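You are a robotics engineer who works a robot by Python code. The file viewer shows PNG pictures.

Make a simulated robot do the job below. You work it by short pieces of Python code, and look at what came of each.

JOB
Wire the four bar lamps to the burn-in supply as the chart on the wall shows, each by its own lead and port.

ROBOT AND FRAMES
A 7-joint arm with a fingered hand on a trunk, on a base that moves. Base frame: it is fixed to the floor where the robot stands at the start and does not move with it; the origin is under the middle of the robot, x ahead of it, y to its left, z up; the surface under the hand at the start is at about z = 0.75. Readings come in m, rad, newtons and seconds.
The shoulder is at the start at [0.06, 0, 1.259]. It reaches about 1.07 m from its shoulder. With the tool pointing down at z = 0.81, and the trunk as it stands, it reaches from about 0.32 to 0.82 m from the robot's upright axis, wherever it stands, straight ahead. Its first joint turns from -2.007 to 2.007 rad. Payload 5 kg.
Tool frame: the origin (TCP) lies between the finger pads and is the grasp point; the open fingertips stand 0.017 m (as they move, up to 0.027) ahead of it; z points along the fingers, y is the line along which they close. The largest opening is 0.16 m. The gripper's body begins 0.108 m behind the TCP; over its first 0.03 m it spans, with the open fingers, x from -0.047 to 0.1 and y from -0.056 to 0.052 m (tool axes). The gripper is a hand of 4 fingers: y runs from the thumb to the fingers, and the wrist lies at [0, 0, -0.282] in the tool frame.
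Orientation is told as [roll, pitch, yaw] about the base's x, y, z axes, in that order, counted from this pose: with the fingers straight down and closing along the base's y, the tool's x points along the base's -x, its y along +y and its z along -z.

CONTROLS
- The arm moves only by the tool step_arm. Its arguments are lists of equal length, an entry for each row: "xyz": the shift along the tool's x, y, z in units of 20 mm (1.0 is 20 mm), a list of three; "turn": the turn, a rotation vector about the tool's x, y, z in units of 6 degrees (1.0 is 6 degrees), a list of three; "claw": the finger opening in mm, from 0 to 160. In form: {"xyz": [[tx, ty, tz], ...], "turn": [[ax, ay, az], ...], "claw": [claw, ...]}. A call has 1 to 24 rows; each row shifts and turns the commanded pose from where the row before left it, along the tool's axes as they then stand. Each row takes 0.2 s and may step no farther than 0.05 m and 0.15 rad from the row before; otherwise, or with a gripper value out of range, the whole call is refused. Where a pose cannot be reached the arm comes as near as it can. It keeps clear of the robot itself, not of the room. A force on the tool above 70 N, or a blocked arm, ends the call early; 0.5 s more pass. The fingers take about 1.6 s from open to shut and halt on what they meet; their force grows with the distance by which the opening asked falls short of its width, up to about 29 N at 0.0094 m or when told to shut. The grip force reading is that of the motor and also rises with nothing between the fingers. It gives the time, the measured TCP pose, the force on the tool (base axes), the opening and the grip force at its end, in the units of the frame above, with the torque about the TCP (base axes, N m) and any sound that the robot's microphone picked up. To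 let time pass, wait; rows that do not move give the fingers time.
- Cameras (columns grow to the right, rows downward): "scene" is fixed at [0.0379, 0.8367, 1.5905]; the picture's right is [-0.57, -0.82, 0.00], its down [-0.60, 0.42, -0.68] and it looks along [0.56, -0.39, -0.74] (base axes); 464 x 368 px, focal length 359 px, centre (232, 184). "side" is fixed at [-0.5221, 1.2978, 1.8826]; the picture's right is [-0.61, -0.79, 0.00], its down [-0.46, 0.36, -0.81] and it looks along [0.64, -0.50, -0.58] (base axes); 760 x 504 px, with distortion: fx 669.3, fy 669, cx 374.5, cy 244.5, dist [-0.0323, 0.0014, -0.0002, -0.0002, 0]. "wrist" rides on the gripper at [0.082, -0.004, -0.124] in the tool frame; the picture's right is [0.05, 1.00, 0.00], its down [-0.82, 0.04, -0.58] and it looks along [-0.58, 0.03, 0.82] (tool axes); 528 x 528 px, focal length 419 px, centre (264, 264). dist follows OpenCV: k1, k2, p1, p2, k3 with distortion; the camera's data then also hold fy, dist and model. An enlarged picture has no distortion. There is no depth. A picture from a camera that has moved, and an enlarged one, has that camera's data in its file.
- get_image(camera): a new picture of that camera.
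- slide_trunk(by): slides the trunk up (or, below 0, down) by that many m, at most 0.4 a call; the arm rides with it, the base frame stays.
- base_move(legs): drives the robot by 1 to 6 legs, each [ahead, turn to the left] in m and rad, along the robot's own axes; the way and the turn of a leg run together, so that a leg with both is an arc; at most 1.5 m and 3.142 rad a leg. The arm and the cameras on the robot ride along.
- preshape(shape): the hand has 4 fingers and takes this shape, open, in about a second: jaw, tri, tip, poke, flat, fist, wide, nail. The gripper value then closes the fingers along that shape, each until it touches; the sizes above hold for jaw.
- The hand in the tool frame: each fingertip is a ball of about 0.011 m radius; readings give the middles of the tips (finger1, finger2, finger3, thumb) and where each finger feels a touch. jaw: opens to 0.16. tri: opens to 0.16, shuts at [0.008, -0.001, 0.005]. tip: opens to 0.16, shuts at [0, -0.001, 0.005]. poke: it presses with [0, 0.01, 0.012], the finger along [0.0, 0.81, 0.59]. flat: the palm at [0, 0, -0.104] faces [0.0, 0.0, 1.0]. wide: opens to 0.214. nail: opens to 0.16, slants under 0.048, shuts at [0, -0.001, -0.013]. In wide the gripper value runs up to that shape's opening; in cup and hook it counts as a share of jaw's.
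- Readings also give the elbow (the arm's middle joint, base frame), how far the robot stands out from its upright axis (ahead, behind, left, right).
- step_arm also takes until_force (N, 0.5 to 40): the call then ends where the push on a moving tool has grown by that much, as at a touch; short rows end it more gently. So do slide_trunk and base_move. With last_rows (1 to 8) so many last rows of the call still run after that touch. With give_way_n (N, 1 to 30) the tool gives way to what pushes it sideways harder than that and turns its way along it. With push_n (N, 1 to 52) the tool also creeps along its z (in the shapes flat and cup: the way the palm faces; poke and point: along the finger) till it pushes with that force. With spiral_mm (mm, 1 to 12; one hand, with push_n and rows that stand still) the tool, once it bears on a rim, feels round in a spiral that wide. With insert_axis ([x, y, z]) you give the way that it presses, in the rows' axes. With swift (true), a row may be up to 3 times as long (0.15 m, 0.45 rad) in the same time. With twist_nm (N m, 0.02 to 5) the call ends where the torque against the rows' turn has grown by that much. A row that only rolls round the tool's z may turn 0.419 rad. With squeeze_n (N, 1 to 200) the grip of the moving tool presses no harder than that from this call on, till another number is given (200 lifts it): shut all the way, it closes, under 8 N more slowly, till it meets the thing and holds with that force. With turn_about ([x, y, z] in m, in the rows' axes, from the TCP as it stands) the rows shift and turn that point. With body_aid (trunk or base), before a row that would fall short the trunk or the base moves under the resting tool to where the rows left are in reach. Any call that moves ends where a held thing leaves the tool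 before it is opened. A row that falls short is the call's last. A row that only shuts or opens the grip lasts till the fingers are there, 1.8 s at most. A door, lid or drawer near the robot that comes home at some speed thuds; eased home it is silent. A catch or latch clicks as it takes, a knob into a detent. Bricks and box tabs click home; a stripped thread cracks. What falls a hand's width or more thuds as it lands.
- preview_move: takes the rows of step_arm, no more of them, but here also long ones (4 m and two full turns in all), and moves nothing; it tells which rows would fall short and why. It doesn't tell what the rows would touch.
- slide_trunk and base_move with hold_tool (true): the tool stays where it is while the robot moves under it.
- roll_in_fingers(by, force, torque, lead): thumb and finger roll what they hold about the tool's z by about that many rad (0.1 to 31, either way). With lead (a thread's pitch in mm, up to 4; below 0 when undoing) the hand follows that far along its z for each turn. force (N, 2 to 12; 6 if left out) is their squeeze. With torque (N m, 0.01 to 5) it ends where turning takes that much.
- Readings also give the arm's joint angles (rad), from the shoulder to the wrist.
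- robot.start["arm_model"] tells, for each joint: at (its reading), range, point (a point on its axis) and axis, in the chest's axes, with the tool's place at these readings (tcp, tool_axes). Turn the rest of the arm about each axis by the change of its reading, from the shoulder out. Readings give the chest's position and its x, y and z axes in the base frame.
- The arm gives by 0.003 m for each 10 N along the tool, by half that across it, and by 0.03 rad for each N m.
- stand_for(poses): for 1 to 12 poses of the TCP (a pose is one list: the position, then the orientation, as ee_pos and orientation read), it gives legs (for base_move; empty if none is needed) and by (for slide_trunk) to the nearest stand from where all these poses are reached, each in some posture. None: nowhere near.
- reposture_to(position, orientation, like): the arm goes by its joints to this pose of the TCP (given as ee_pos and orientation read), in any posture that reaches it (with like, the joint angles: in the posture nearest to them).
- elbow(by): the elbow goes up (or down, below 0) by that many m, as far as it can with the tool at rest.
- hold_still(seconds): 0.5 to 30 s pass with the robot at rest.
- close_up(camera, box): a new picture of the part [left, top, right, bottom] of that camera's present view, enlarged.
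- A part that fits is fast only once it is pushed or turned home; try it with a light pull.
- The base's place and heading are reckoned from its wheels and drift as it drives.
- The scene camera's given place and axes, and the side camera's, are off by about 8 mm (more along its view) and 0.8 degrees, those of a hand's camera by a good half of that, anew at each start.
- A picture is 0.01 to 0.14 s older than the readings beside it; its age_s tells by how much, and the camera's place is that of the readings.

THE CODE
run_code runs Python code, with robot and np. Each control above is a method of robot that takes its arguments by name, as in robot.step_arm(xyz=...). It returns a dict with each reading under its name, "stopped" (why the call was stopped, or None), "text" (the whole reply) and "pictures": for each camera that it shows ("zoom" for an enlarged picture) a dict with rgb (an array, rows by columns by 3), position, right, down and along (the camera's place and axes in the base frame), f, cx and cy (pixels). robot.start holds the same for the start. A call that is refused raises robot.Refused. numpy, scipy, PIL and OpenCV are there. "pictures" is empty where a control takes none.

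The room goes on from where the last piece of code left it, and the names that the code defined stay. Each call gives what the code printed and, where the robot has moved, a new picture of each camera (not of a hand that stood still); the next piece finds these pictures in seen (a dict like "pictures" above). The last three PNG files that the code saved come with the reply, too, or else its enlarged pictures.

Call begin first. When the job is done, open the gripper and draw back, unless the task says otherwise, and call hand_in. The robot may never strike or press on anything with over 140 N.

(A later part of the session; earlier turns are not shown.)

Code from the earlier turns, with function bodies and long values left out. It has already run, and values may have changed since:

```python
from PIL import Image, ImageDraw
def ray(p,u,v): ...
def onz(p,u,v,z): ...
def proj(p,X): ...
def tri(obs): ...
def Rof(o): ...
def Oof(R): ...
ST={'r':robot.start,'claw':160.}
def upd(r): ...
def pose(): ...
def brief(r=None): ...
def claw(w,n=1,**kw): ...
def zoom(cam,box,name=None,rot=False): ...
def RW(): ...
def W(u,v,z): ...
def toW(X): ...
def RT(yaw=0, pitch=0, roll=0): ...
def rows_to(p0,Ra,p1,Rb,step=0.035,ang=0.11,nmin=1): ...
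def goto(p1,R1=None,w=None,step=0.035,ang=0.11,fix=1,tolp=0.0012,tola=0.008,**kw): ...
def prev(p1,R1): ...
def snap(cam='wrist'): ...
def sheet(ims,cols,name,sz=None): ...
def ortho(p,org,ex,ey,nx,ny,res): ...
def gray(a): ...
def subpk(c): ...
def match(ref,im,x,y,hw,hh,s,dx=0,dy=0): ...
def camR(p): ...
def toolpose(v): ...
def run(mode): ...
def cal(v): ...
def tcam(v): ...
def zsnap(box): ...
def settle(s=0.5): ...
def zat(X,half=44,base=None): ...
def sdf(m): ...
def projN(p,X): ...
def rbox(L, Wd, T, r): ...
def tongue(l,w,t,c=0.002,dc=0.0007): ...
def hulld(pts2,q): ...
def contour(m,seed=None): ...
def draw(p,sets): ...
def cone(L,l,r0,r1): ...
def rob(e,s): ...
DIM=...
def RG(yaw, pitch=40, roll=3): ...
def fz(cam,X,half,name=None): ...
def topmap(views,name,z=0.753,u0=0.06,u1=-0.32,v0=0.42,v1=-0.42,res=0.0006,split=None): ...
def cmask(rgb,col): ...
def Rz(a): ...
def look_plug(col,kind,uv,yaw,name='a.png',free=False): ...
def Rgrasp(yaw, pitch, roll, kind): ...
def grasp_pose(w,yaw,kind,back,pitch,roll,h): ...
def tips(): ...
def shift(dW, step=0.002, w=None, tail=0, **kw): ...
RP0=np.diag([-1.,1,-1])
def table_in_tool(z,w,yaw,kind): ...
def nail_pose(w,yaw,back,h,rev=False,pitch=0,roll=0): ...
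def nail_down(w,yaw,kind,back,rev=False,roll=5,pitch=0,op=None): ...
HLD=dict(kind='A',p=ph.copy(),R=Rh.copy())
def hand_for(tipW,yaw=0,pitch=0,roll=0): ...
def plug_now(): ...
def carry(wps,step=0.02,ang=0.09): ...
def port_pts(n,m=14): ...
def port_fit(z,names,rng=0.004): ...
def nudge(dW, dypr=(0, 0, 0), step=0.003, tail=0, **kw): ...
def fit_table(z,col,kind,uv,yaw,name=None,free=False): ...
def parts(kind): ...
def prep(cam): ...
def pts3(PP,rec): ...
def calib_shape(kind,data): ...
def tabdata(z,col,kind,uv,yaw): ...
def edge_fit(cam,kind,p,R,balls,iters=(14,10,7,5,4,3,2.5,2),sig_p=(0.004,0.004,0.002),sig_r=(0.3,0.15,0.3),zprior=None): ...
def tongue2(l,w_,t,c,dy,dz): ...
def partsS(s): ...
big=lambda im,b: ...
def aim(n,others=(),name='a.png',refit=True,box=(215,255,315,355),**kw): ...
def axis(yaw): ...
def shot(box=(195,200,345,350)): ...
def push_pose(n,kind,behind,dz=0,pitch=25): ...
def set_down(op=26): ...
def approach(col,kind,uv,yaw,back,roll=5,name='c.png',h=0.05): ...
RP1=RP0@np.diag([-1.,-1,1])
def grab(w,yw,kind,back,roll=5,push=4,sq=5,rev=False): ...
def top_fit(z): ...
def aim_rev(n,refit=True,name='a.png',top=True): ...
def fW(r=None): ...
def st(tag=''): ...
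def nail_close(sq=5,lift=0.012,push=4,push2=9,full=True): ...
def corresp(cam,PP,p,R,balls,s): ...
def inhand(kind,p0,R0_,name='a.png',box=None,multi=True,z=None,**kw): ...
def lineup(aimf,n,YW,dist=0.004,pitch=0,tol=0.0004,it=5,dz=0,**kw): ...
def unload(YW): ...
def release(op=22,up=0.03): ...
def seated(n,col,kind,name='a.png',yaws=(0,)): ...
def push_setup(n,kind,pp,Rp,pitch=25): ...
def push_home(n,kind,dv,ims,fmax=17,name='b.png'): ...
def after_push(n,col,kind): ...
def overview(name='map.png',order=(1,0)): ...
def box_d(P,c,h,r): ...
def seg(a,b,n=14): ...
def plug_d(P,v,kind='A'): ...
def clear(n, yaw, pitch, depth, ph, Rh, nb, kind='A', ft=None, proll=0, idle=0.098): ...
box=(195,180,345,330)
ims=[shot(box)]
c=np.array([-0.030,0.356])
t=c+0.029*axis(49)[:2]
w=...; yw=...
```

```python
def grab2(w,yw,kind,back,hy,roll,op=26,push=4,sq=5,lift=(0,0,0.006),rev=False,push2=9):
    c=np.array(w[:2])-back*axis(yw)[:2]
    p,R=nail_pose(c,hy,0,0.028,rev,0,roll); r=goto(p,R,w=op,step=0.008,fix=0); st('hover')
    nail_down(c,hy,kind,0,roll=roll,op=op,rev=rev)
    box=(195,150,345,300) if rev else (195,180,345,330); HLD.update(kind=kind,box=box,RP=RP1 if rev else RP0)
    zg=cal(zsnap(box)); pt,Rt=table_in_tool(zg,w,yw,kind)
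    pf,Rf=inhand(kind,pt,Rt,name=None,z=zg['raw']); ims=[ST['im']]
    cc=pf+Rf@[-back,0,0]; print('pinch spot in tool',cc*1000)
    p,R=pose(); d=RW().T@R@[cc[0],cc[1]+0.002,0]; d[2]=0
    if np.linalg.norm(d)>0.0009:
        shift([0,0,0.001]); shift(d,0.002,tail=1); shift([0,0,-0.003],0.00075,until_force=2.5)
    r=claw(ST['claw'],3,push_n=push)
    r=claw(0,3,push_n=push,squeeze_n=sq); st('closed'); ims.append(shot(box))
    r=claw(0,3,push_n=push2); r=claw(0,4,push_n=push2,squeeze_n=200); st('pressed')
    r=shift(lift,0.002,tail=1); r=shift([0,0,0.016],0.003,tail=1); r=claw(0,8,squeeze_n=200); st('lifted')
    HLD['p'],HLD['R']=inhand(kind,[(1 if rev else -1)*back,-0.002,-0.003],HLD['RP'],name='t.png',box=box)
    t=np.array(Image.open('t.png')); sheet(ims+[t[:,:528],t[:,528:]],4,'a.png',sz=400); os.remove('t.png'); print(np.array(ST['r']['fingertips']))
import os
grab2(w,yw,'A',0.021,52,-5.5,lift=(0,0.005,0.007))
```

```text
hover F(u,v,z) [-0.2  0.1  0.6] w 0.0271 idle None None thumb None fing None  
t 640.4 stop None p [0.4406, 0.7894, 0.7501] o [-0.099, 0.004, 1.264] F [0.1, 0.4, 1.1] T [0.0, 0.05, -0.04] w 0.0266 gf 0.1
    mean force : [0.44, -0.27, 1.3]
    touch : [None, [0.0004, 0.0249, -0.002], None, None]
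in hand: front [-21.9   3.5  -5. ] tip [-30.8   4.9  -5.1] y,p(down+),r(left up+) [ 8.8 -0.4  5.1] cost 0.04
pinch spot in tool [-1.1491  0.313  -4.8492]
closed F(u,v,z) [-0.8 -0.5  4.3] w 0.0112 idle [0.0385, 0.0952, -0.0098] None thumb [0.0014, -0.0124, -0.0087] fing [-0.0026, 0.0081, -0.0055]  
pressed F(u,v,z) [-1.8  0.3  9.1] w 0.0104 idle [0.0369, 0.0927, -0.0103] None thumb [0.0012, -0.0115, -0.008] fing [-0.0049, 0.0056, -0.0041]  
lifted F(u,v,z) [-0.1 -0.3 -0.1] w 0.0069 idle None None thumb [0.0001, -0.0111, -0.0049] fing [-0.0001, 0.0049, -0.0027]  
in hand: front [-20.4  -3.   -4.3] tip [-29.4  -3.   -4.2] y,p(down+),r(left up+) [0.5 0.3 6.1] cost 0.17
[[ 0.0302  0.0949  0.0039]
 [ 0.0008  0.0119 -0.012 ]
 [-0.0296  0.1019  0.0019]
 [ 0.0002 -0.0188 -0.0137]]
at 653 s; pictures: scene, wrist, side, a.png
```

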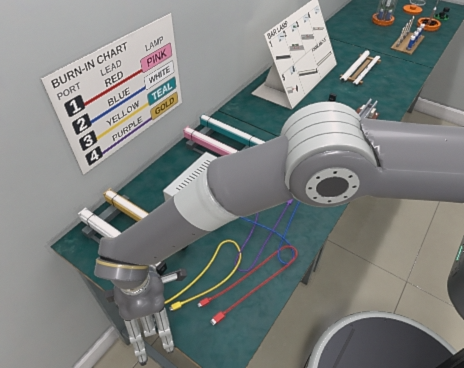

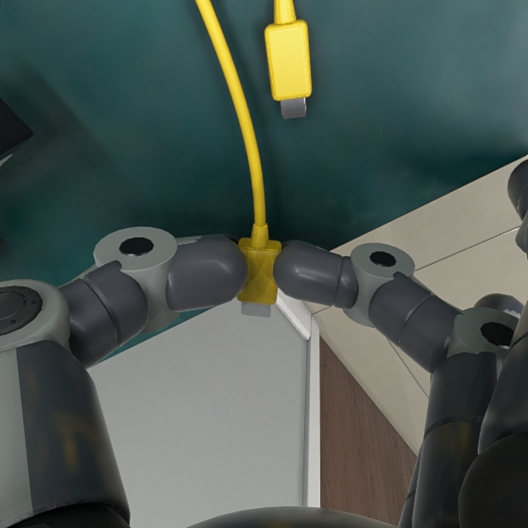

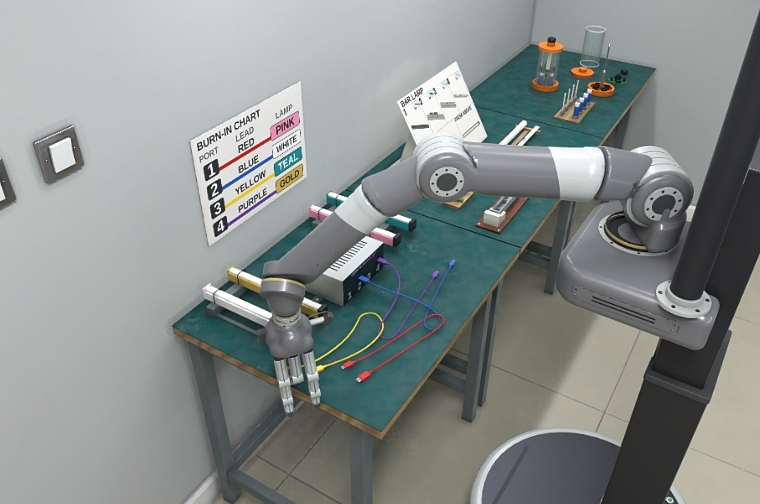

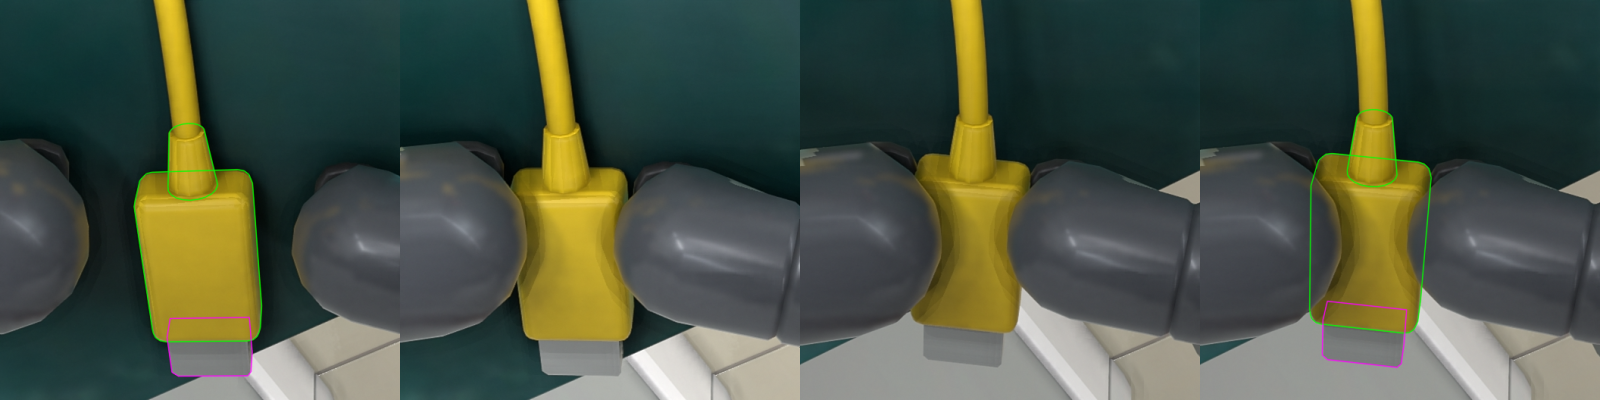

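```python
ok=carry([((-0.02,0.375,0.83),52),((-0.015,0.30,0.855),20),((-0.01,0.21,0.865),-12),((-0.015,0.13,0.87),-22)],step=0.018,ang=0.08)
fz('side',W(-0.1,0.1,0.77),110,'b.png')
```

```text
(array([-0.0181,  0.3756,  0.831 ]), array([52.1619,  0.2548, -0.0757])) F [-0.9, 0.0, 0.1] w 0.0069 29.0 [-0.616  1.201 -0.009  1.166 -0.367  0.867 -2.012]
STOPPED stopped in row 6: the held thing left the tool; the commanded pose is now the measured one
(array([-0.0171,  0.3388,  0.8421]), array([35.6611,  0.0252, -0.0203])) F [0.6, 0.3, -0.6] w 0.0 25.5 [-0.613  1.148 -0.061  1.246 -0.302  0.857 -1.792]
at 655 s; pictures: scene, wrist, side, b.png
```

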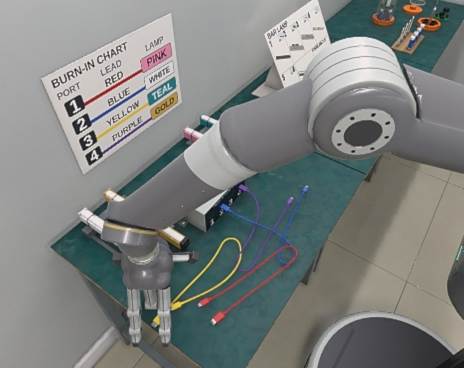

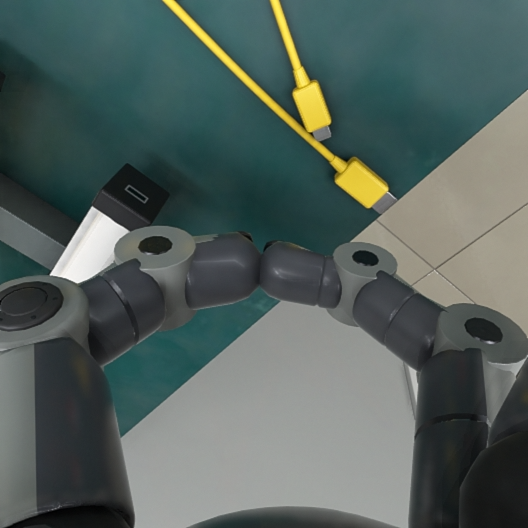

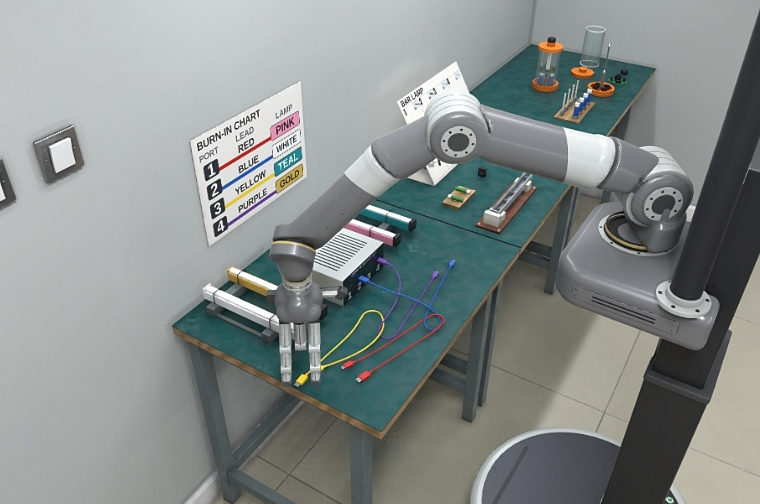

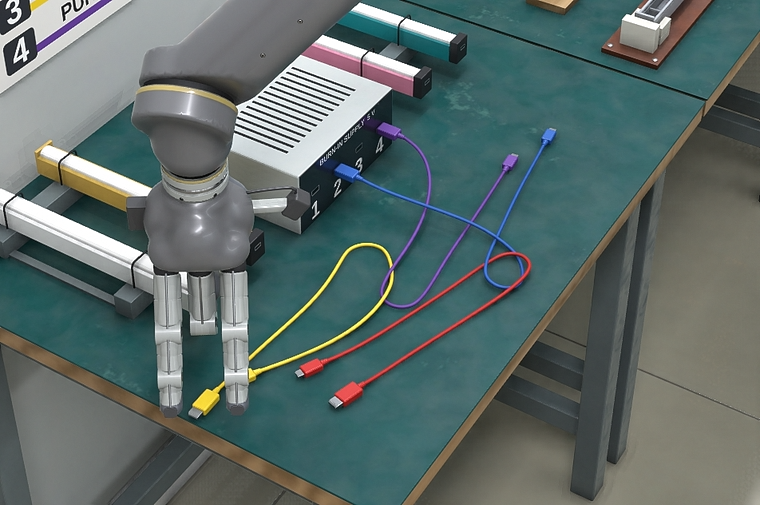

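```python
r=shift([-0.03,0,0.06],0.02)
vs=overview(order=(0,1))
```

```text
at 661 s; pictures: scene, wrist, side, map.png
```

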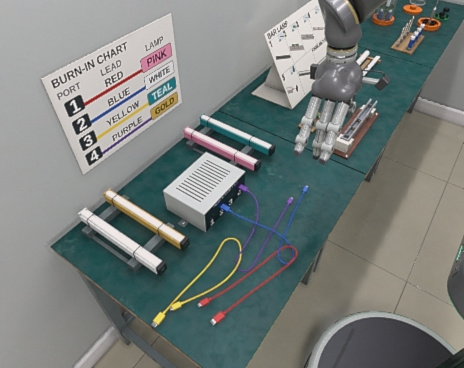

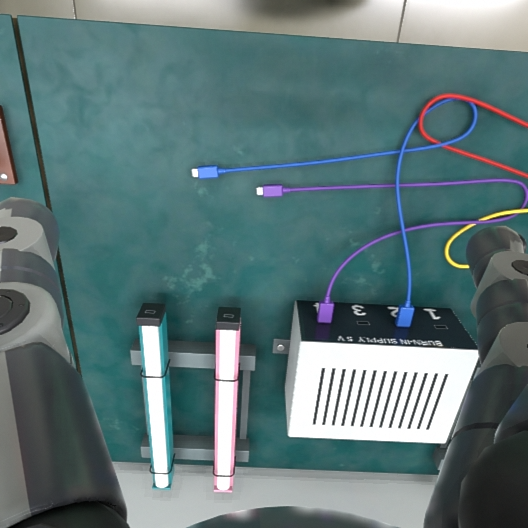

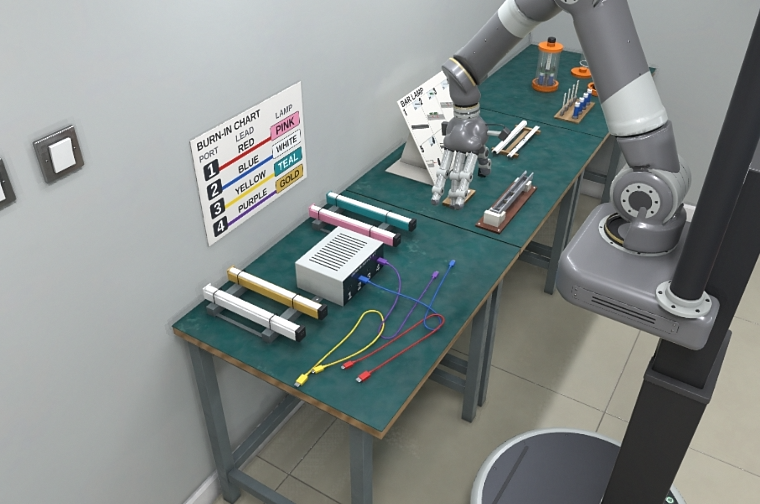

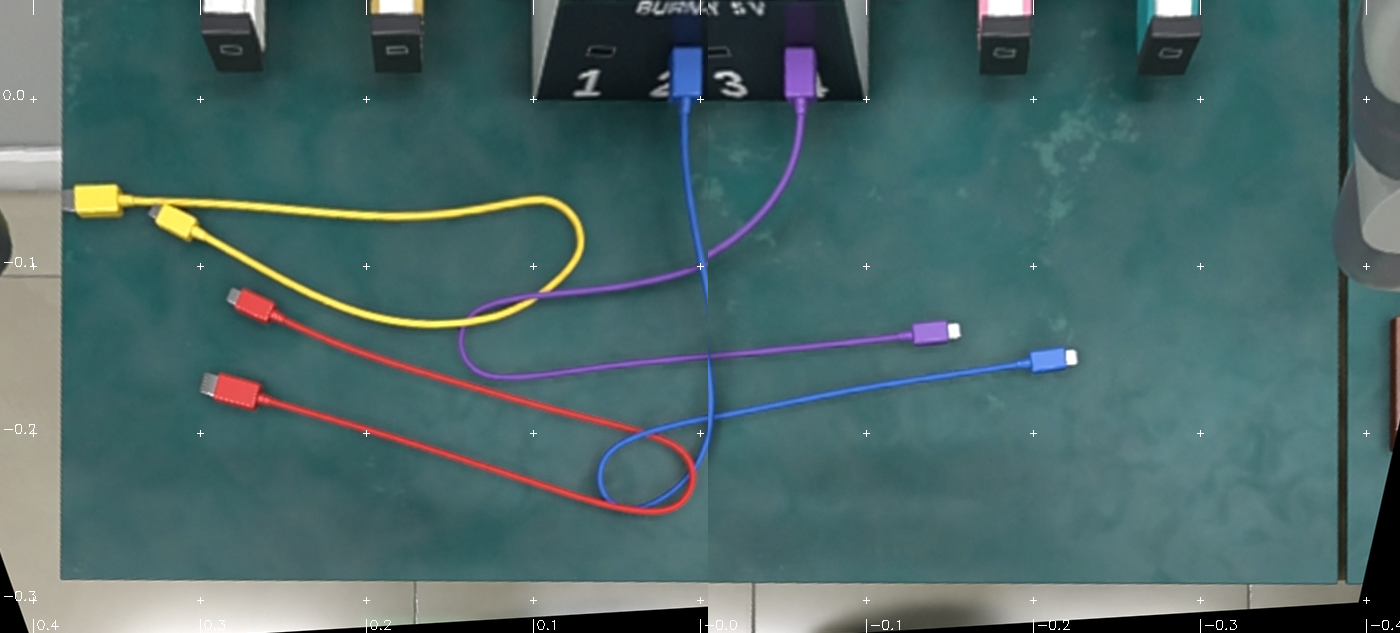

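```python
r=goto(W(-0.12,0.25,0.95),RT(45,0),w=28,fix=0,step=0.04)
w,yw=approach('yellow','A',(-0.061,0.375),89,0.021,roll=3); print(ST['r']['joint angles'])
```

```text
yellow A front at [-0.0624  0.3728  0.7544] yaw 91.0 tilt [-0.  0.] inliers 257 / 270
[[-0.1881  0.3262  0.8212]
 [-0.0887  0.3542  0.8123]
 [-0.1879  0.3867  0.8213]
 [-0.0366  0.3534  0.813 ]]
[-0.483, 1.262, 0.176, 1.127, -0.447, 0.942, -2.719]
at 667 s; pictures: scene, wrist, side, c.png
```

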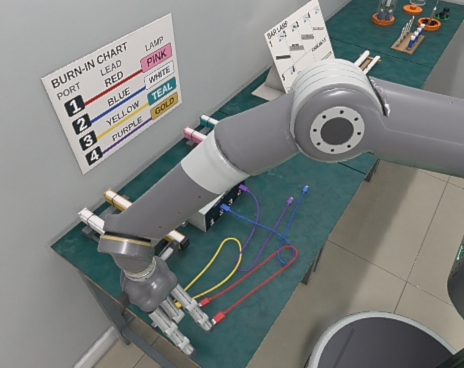

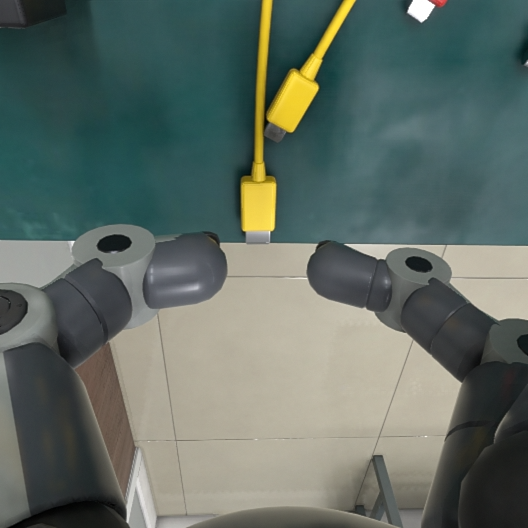

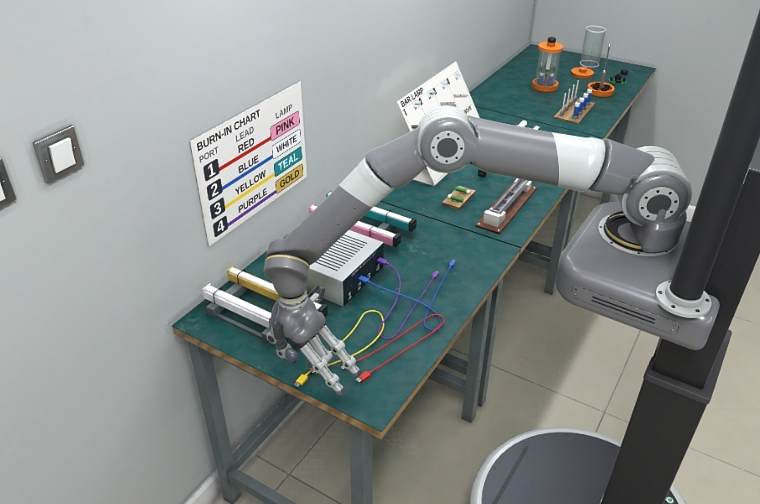

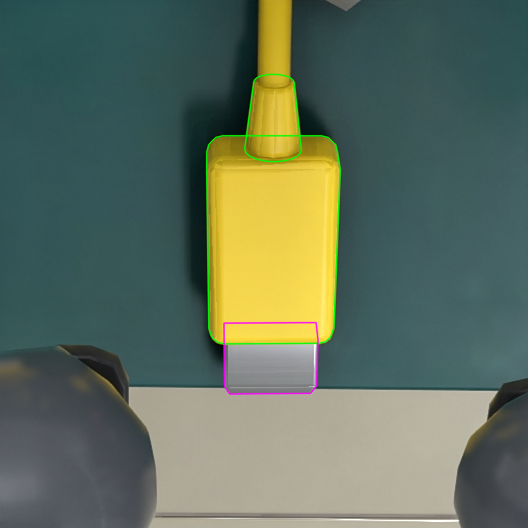

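```python
def grab3(w,yw,kind,back,hy,roll,op=None,push=4,sq=5,rev=False,push2=11,lift=0.014):
    op=op or DIM[kind]['W']*1000+8
    c=np.array(w[:2])-back*axis(yw)[:2]
    p,R=nail_pose(c,hy,0,0.028,rev,0,roll); r=goto(p,R,w=op,step=0.008,fix=0); st('hover')
    nail_down(c,hy,kind,0,roll=roll,op=op,rev=rev)
    box=(195,150,345,300) if rev else (195,180,345,330); HLD.update(kind=kind,box=box,RP=RP1 if rev else RP0)
    zg=cal(zsnap(box)); pt,Rt=table_in_tool(zg,w,yw,kind)
    pf,Rf=inhand(kind,pt,Rt,name=None,z=zg['raw']); ims=[ST['im']]
    cc=pf+Rf@[-back,0,0]; print('pinch spot in tool',cc*1000)
    p,R=pose(); d=RW().T@R@[cc[0],cc[1]+0.0015,0]; d[2]=0
    if np.linalg.norm(d)>0.0009:
        shift([0,0,0.001]); shift(d,0.002,tail=1); shift([0,0,-0.003],0.00075,until_force=2.5)
    r=claw(ST['claw'],3,push_n=push)
    r=claw(0,3,push_n=push,squeeze_n=sq); st('closed')
    r=claw(0,4,push_n=push2); st('pressed %.4f'%pose()[0][2])
    r=claw(0,4,squeeze_n=12); st('12 N %.4f'%pose()[0][2])
    r=claw(0,4,push_n=push2); st('pressed %.4f'%pose()[0][2])
    r=claw(0,8,squeeze_n=200); st('full %.4f'%pose()[0][2]); ims.append(shot(box))
    r=shift([0,0,0.007],0.0015,tail=1); r=shift([0,0,lift],0.003,tail=1); r=claw(0,4,squeeze_n=200); st('lifted')
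    HLD['p'],HLD['R']=inhand(kind,[(1 if rev else -1)*back,-0.001,-0.005],HLD['RP'],name='t.png',box=box)
    t=np.array(Image.open('t.png')); sheet(ims+[t[:,:528],t[:,528:]],4,'a.png',sz=400); os.remove('t.png'); print(np.array(ST['r']['fingertips']))
grab3(w,yw,'A',0.021,94,3.5)
```

```text
hover F(u,v,z) [ 0.5 -0.4  0.2] w 0.0234 idle None None thumb None fing None  
t 673.7 stop None p [0.4115, 0.7768, 0.749] o [0.058, -0.001, 1.999] F [0.6, 0.2, 2.7] T [0.0, -0.02, 0.0] w 0.0237 gf 0.0
    mean force : [0.35, 0.22, 1.62]
    touch : [None, None, None, [-0.0001, -0.0242, -0.0021]]
in hand: front [-21.1  -1.7  -5.6] tip [-30.   -2.1  -5.5] y,p(down+),r(left up+) [-2.9  0.5 -3.2] cost 0.07
pinch spot in tool [-0.0808 -0.6106 -5.7873]
closed F(u,v,z) [-0.2 -0.1  3.6] w 0.0116 idle [0.0303, 0.1091, 0.0057] None thumb [0.0005, -0.0131, -0.008] fing [-0.0002, 0.0057, -0.01]  
pressed 0.7488 F(u,v,z) [-0.9 -1.3  8.6] w 0.0116 idle [0.03, 0.1103, 0.0062] [-0.0296, 0.1076, 0.0057] thumb [0.0009, -0.0156, -0.0064] fing [-0.0003, 0.0066, -0.0095]  
12 N 0.7492 F(u,v,z) [-1.4 -1.1 10.6] w 0.0101 idle [0.0299, 0.107, 0.0064] [-0.0308, 0.1067, 0.0063] thumb [-0.0018, -0.0124, -0.0065] fing [0.0003, 0.0065, -0.0099]  
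pressed 0.7504 F(u,v,z) [-1.4 -1.  11.4] w 0.01 idle [0.0297, 0.1063, 0.0074] [-0.03, 0.1055, 0.0077] thumb [-0.002, -0.0121, -0.0074] fing [-0.0003, 0.0062, -0.0099]  
full 0.7509 F(u,v,z) [-1.3 -1.  11.3] w 0.0079 idle [0.03, 0.1028, 0.0081] [-0.0299, 0.1023, 0.0083] thumb [-0.0019, -0.0093, -0.0059] fing [0.0012, 0.0061, -0.0062]  
lifted F(u,v,z) [ 0.2 -0.1  0.1] w 0.0073 idle None None thumb [-0.0005, -0.0088, -0.0073] fing [0.0003, 0.0065, -0.0063]  
in hand: front [-20.8  -1.7  -5.7] tip [-29.8  -1.7  -5.6] y,p(down+),r(left up+) [-0.3  0.7 -1.6] cost 0.13
[[ 0.0295  0.0957  0.004 ]
 [-0.0004  0.0143 -0.0122]
 [-0.0306  0.096   0.0042]
 [ 0.     -0.0176 -0.0144]]
at 686 s; pictures: scene, wrist, side, a.png
```

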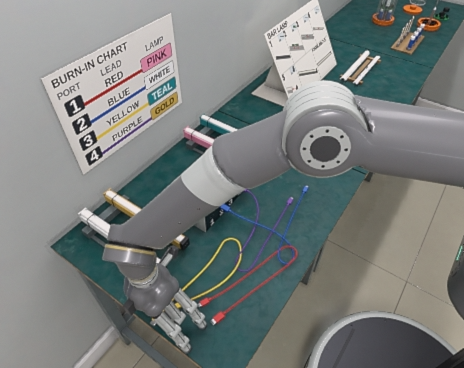

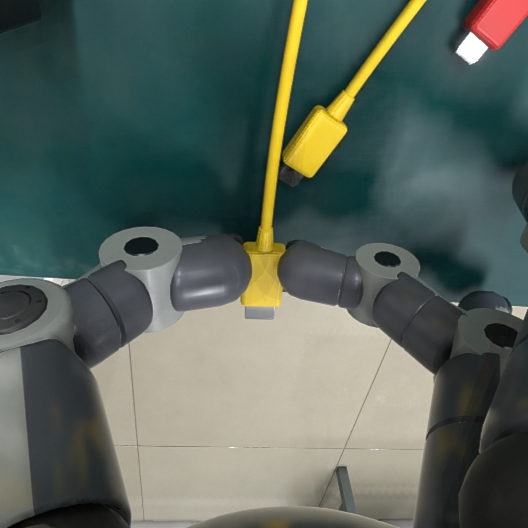

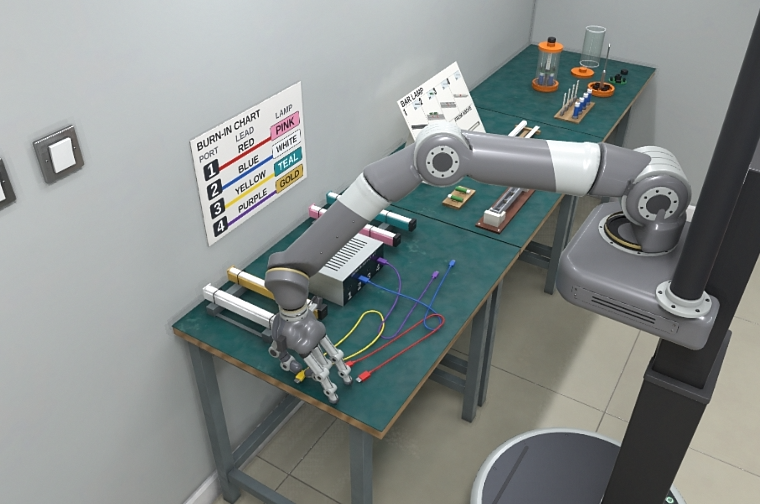

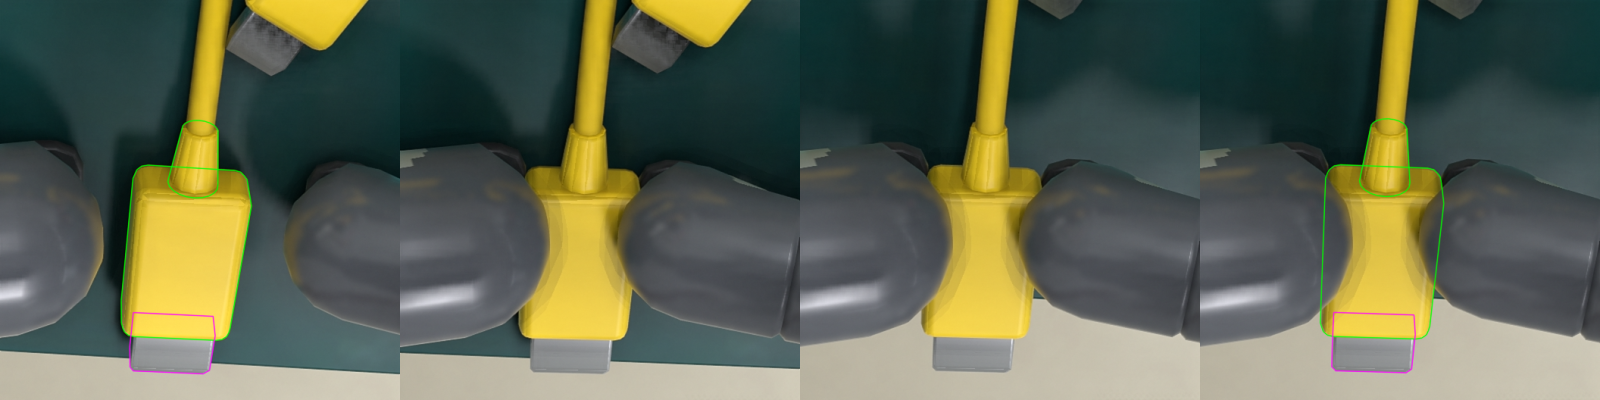

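```python
p0,Rh0=HLD['p'].copy(),HLD['R'].copy()
ok=carry([((-0.062,0.36,0.785),85),((-0.05,0.355,0.785),60),((-0.055,0.36,0.785),85),((-0.045,0.35,0.785),50)],step=0.012,ang=0.08)
settle(2); st('after')
HLD['p'],HLD['R']=inhand('A',HLD['p'],HLD['R'],name='b.png'); print(np.array(ST['r']['fingertips']))
```

```text
(array([-0.0627,  0.3593,  0.7846]), array([85.2748,  0.1273, -0.0077])) F [-0.2, -0.2, -0.5] w 0.0073 29.5 [-0.447  1.253  0.171  1.218 -0.433  0.817 -2.632]
(array([-0.0497,  0.3545,  0.7871]), array([60.0626,  0.0118, -0.179 ])) F [0.4, 0.1, -0.1] w 0.0073 29.3 [-0.487  1.241  0.099  1.23  -0.311  0.791 -2.255]
(array([-0.0533,  0.3598,  0.7854]), array([84.8129, -0.1607, -0.2927])) F [0.0, 0.5, -0.5] w 0.0073 29.0 [-0.435  1.269  0.187  1.187 -0.454  0.834 -2.628]
(array([-0.046 ,  0.3504,  0.7848]), array([50.1525,  0.1846, -0.008 ])) F [0.4, 0.1, 0.0] w 0.0073 29.1 [-0.501  1.244  0.072  1.237 -0.264  0.773 -2.105]
after F(u,v,z) [-0.1  0.1 -0.1] w 0.0073 idle None None thumb [-0.0008, -0.0099, -0.006] fing [0.0001, 0.0074, -0.0059]  
in hand: front [-20.9  -1.6  -5.6] tip [-29.9  -1.6  -5.6] y,p(down+),r(left up+) [-0.3  0.4 -1.9] cost 0.07
[[ 0.0299  0.0947  0.0052]
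 [-0.0004  0.0143 -0.0122]
 [-0.0297  0.0952  0.0055]
 [ 0.     -0.0176 -0.0144]]
at 694 s; pictures: scene, wrist, side, b.png
```

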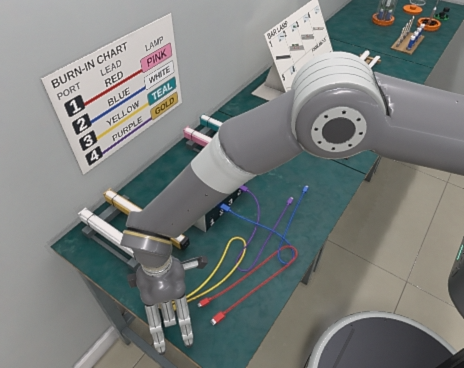

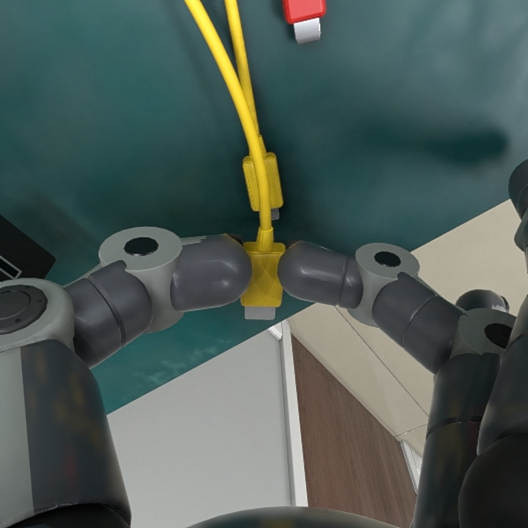

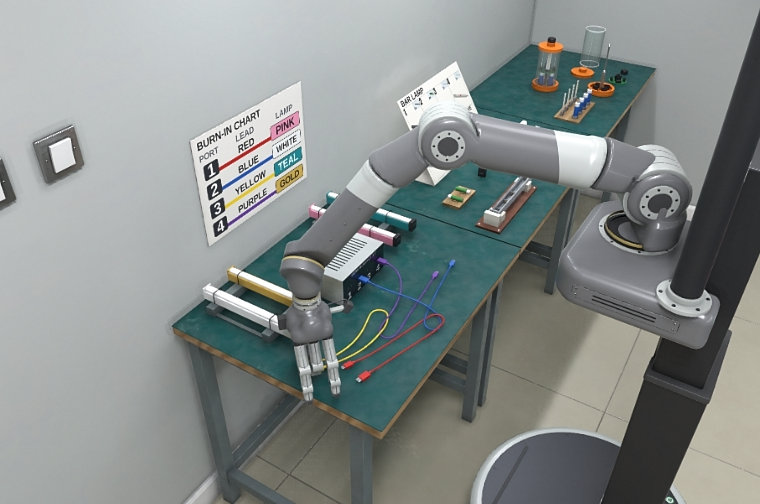

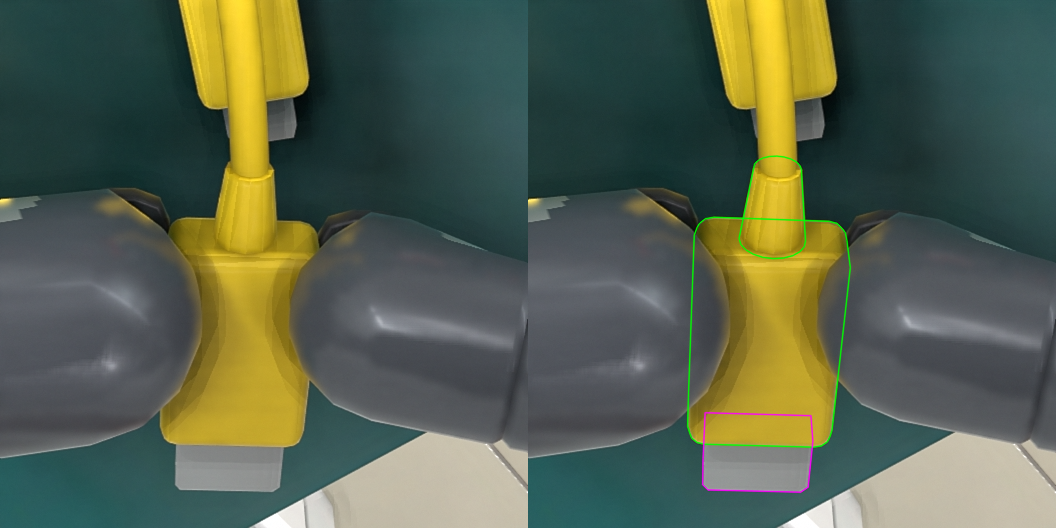

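```python
ok=carry([((-0.03,0.345,0.83),45),((-0.015,0.29,0.85),20),((-0.01,0.21,0.86),-10),((-0.015,0.13,0.865),-20)],step=0.014,ang=0.07)
fz('side',W(-0.1,0.1,0.77),110,'b.png')
```

```text
(array([-0.0306,  0.3428,  0.8284]), array([45.0935,  0.1514,  0.2172])) F [0.0, 0.6, -0.4] w 0.0073 28.9 [-0.496  1.168  0.049  1.248 -0.236  0.852 -2.087]
(array([-0.0148,  0.2926,  0.8515]), array([20.1121, -0.078 ,  0.161 ])) F [0.3, -0.4, -0.3] w 0.0073 29.0 [-0.483  1.093 -0.03   1.34  -0.113  0.812 -1.768]
(array([-0.0109,  0.2102,  0.8595]), array([-9.9116, -0.0786,  0.0464])) F [-0.7, 0.9, -0.1] w 0.0073 29.2 [-0.471  1.031 -0.147  1.463  0.058  0.749 -1.428]
(array([-0.0136,  0.131 ,  0.8626]), array([-20.2818,   0.0363,   0.1031])) F [-0.3, 0.1, 0.1] w 0.0073 28.7 [-0.389  0.986 -0.185  1.559  0.134  0.702 -1.4  ]
at 700 s; pictures: scene, wrist, side, b.png
```

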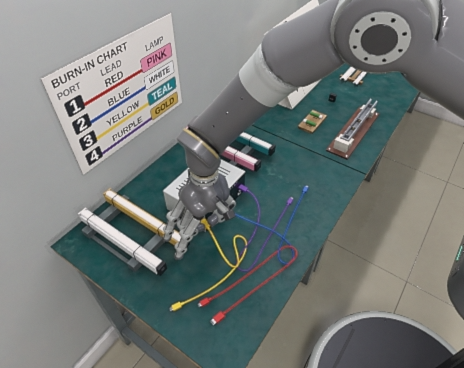

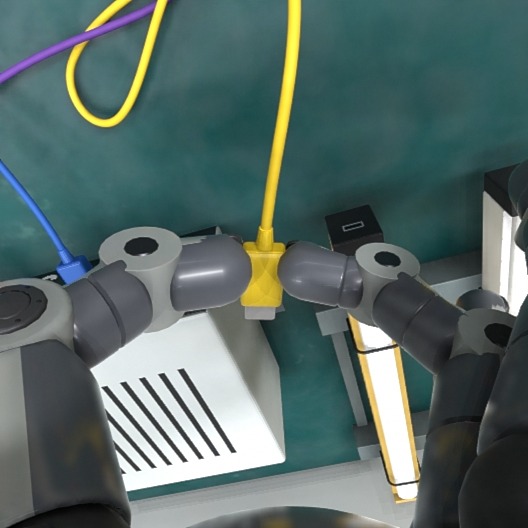

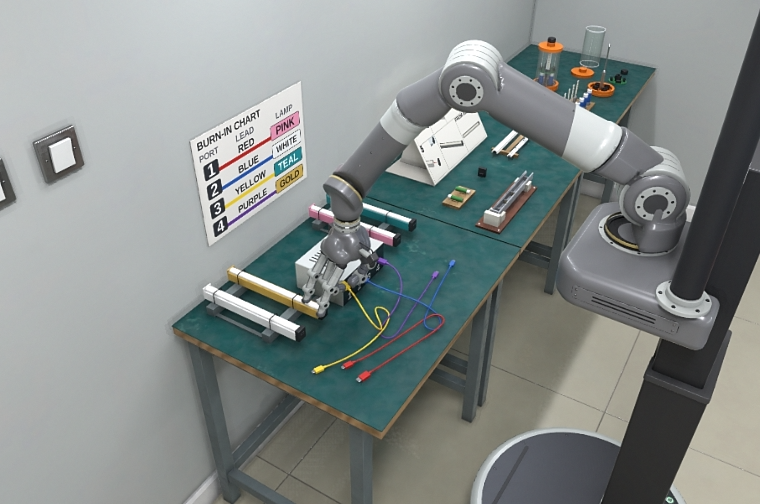

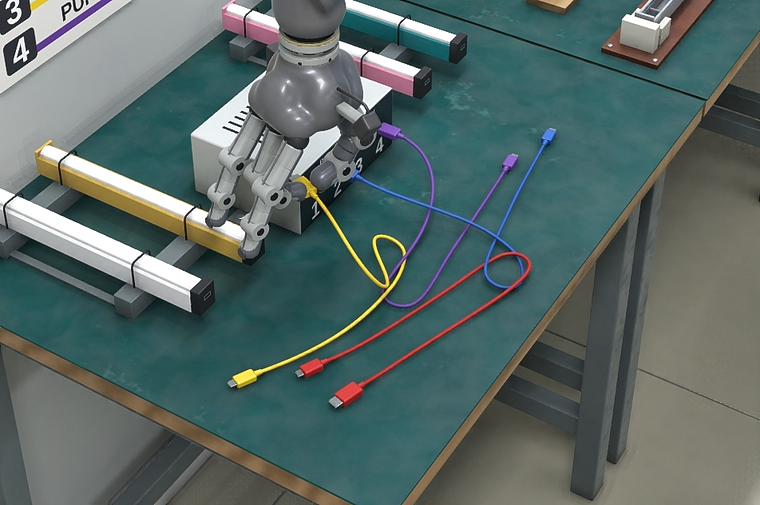

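```python
ok=carry([((-0.02,0.04,0.868),-20),((-0.025,-0.05,0.868),-15),((-0.035,-0.04,0.86),10),((-0.03,-0.028,0.83),10)],step=0.014,ang=0.07)
fz('side',W(-0.1,0.05,0.77),100,'b.png')
HLD['p'],HLD['R']=inhand('A',HLD['p'],HLD['R'],name='a.png')
```

```text
(array([-0.0221,  0.0378,  0.8695]), array([-20.2818,   0.0363,   0.1031])) F [-0.8, 0.1, 0.5] w 0.0073 28.9 [-0.218  0.929 -0.154  1.656  0.117  0.651 -1.529]
(array([-0.021 , -0.049 ,  0.8693]), array([-15.0705,  -0.252 ,  -0.2966])) F [0.4, 0.2, -0.4] w 0.0073 28.9 [-0.049  0.932 -0.133  1.655  0.084  0.646 -1.747]
(array([-0.0379, -0.0394,  0.8615]), array([10.2576,  0.266 ,  0.2167])) F [0.9, 1.2, 0.6] w 0.0066 29.2 [ 0.058  0.929 -0.01   1.686 -0.07   0.62  -2.08 ]
(array([-0.0302, -0.0293,  0.8284]), array([10.1969,  0.0345, -0.2979])) F [-1.1, -0.6, -0.2] w 0.0066 29.3 [ 0.031  1.004 -0.012  1.641 -0.065  0.578 -2.039]
in hand: front [-21.1  -1.6  -5.1] tip [-30.1  -1.6  -5.1] y,p(down+),r(left up+) [-0.1  0.1 -2.4] cost 0.07
at 707 s; pictures: scene, wrist, side, b.png, a.png
```

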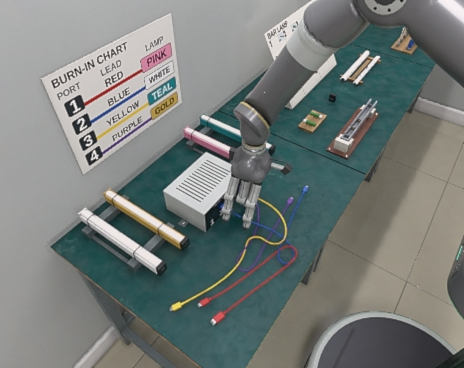

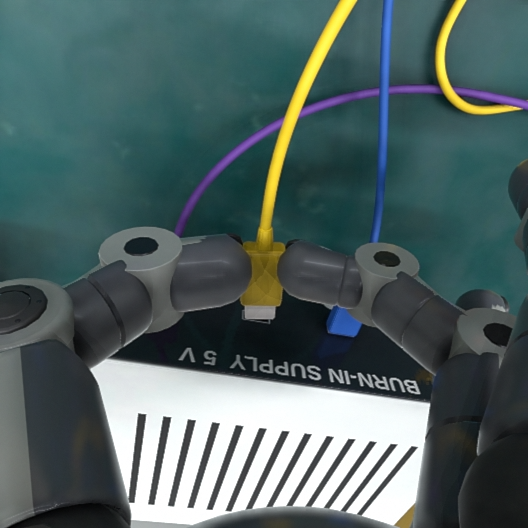

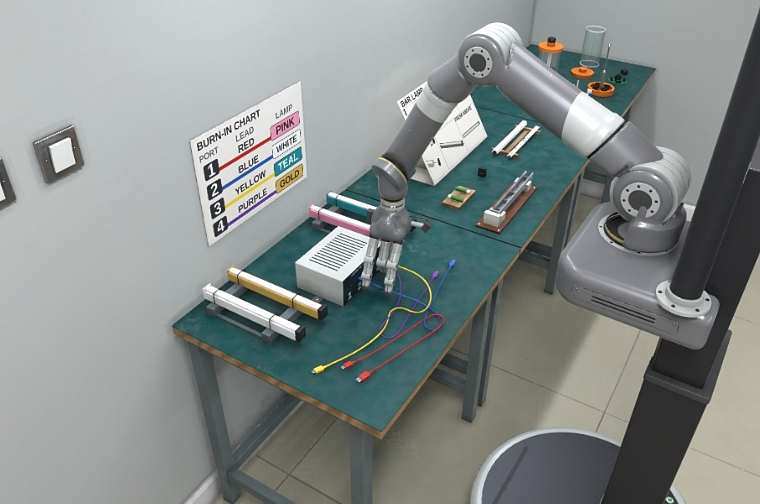

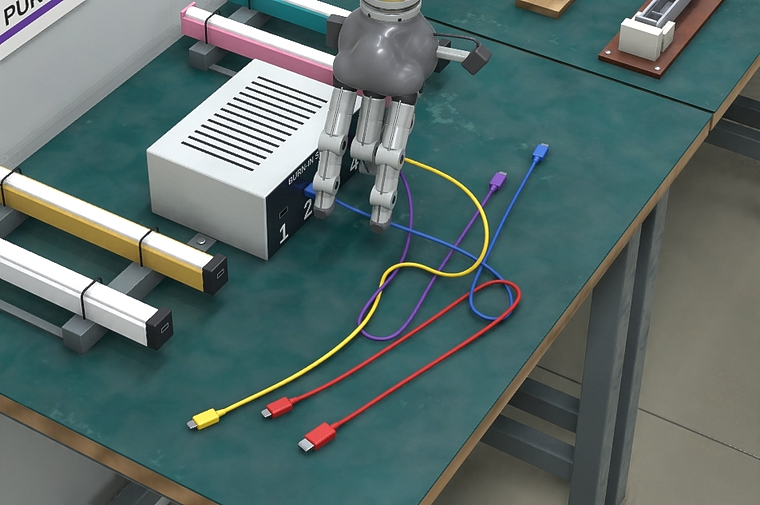

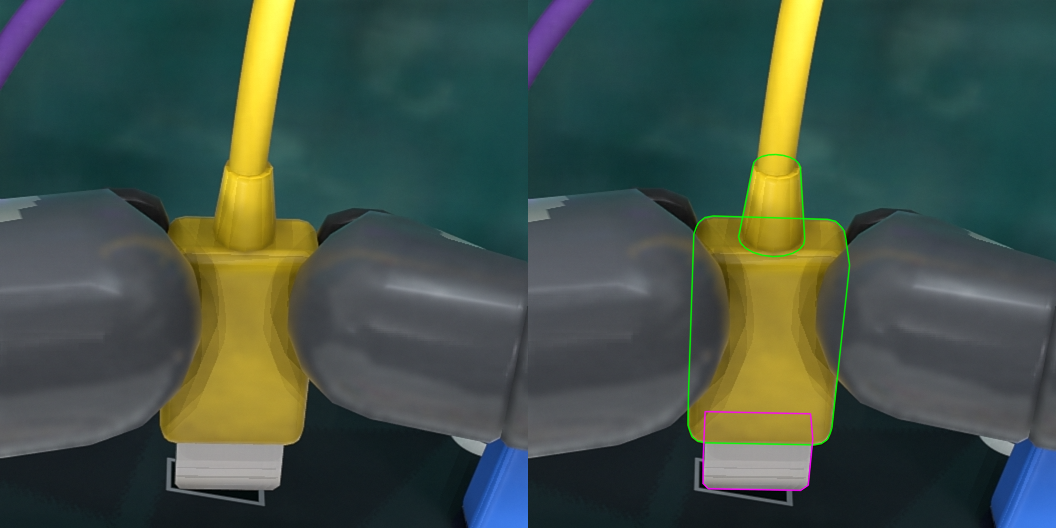

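```python
p,R=pose(); X=p+R@[0,0.07,-0.03]
z1=fz('scene',X,36,'b.png'); z2=fz('side',X,45,'c.png')
ft=np.array(ST['r']['fingertips'])
for z in (z1,z2): print([np.round(proj(z,p+R@t)) for t in ft])
```

```text
[array([266., 278.]), array([272., 135.]), array([161., 241.]), array([295.,  91.])]
[array([422., 363.]), array([422., 221.]), array([298., 332.]), array([447., 177.])]
at 707 s; pictures: b.png, c.png
```

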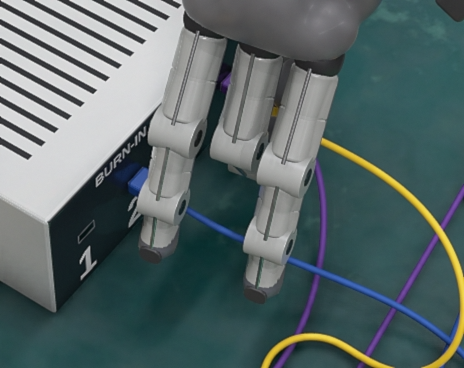

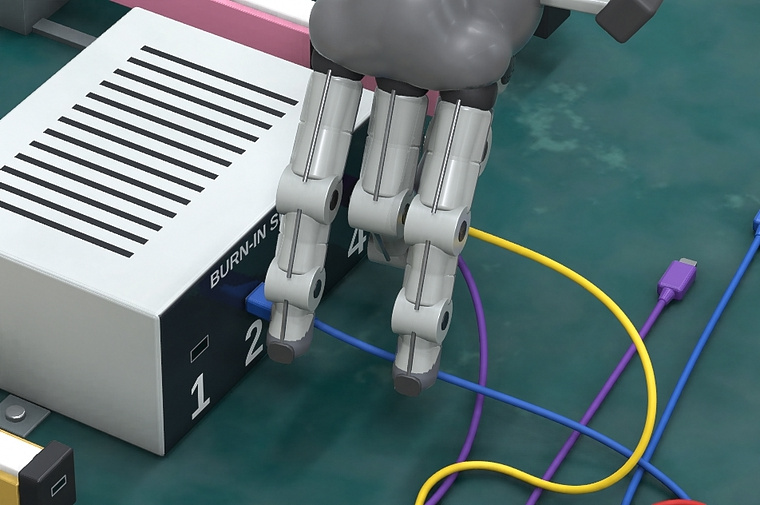

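```python
def ray(z,px): 
    d=z['along']+z['right']*(px[0]-z['cx'])/z['f']+z['down']*(px[1]-z['cy'])/z['f']; return z['position'],d
p,R=pose()
for nm,px,x in (('fPIP',(334,199),-0.018),('fDIP',(318,288),-0.019),('rPIP',(463,230),0.042),('rDIP',(444,320),0.041),('midPIP',(403,214),0.012)):
    o,d=ray(z2,np.array(px)+[8.5,-5.5]); o=R.T@(o-p); d=R.T@d; t=(x-o[0])/d[0]; print(nm,np.round((o+t*d)*1000,1))
for nm,px,x in (('fPIP',(200,136),-0.018),('fDIP',(184,206),-0.019),('rPIP',(307,178),0.042),('rDIP',(290,246),0.041),('midPIP',(259,151),0.012)):
    o,d=ray(z1,np.array(px)+[6,-4]); o=R.T@(o-p); d=R.T@d; t=(x-o[0])/d[0]; print(nm,np.round((o+t*d)*1000,1))
```

```text
fPIP [-18.   72.5 -59.7]
fDIP [-19.   87.7 -20.6]
rPIP [ 42.   69.9 -57.8]
rDIP [ 41.   88.  -20.5]
midPIP [ 12.   64.9 -54.8]
fPIP [-18.   66.3 -56.6]
fDIP [-19.   82.4 -18. ]
rPIP [ 42.   69.9 -57.2]
rDIP [ 41.   84.1 -18.5]
midPIP [ 12.   59.6 -52.5]
at 707 s; pictures: none, as the robot has not moved
```

```python
YW,PT,RL=14,5,-3
r=goto(*hand_for((-0.016,-0.027,0.815),YW,PT,RL),fix=0,step=0.006,ang=0.03); st('a')
r=goto(*hand_for((-0.014,-0.0265,0.802),YW,PT,RL),fix=0,step=0.002,until_force=3); st('b')
err,e=aim(3,box=(205,260,325,380))
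```

```text
a F(u,v,z) [ 0.4 -0.6 -0.4] w 0.0066 idle None None thumb [-0.0011, -0.0089, -0.0064] fing [-0.0003, 0.0067, -0.0064]  
b F(u,v,z) [-0.3  0.7 -0.3] w 0.0066 idle None None thumb [-0.0001, -0.0088, -0.0049] fing [-0.0009, 0.0067, -0.0058]  
in hand: front [-20.7  -1.6  -5.5] tip [-29.7  -1.7  -5.5] y,p(down+),r(left up+) [-0.2  0.4 -2.4] cost 0.15
port shift [ 0.2 -0.   0.1] score 47.4 TIP rel. port (mm) [-15.2  -4.5   7.7] ypr [14.1  5.1 -3.1]
at 711 s; pictures: scene, wrist, side, a.png
```

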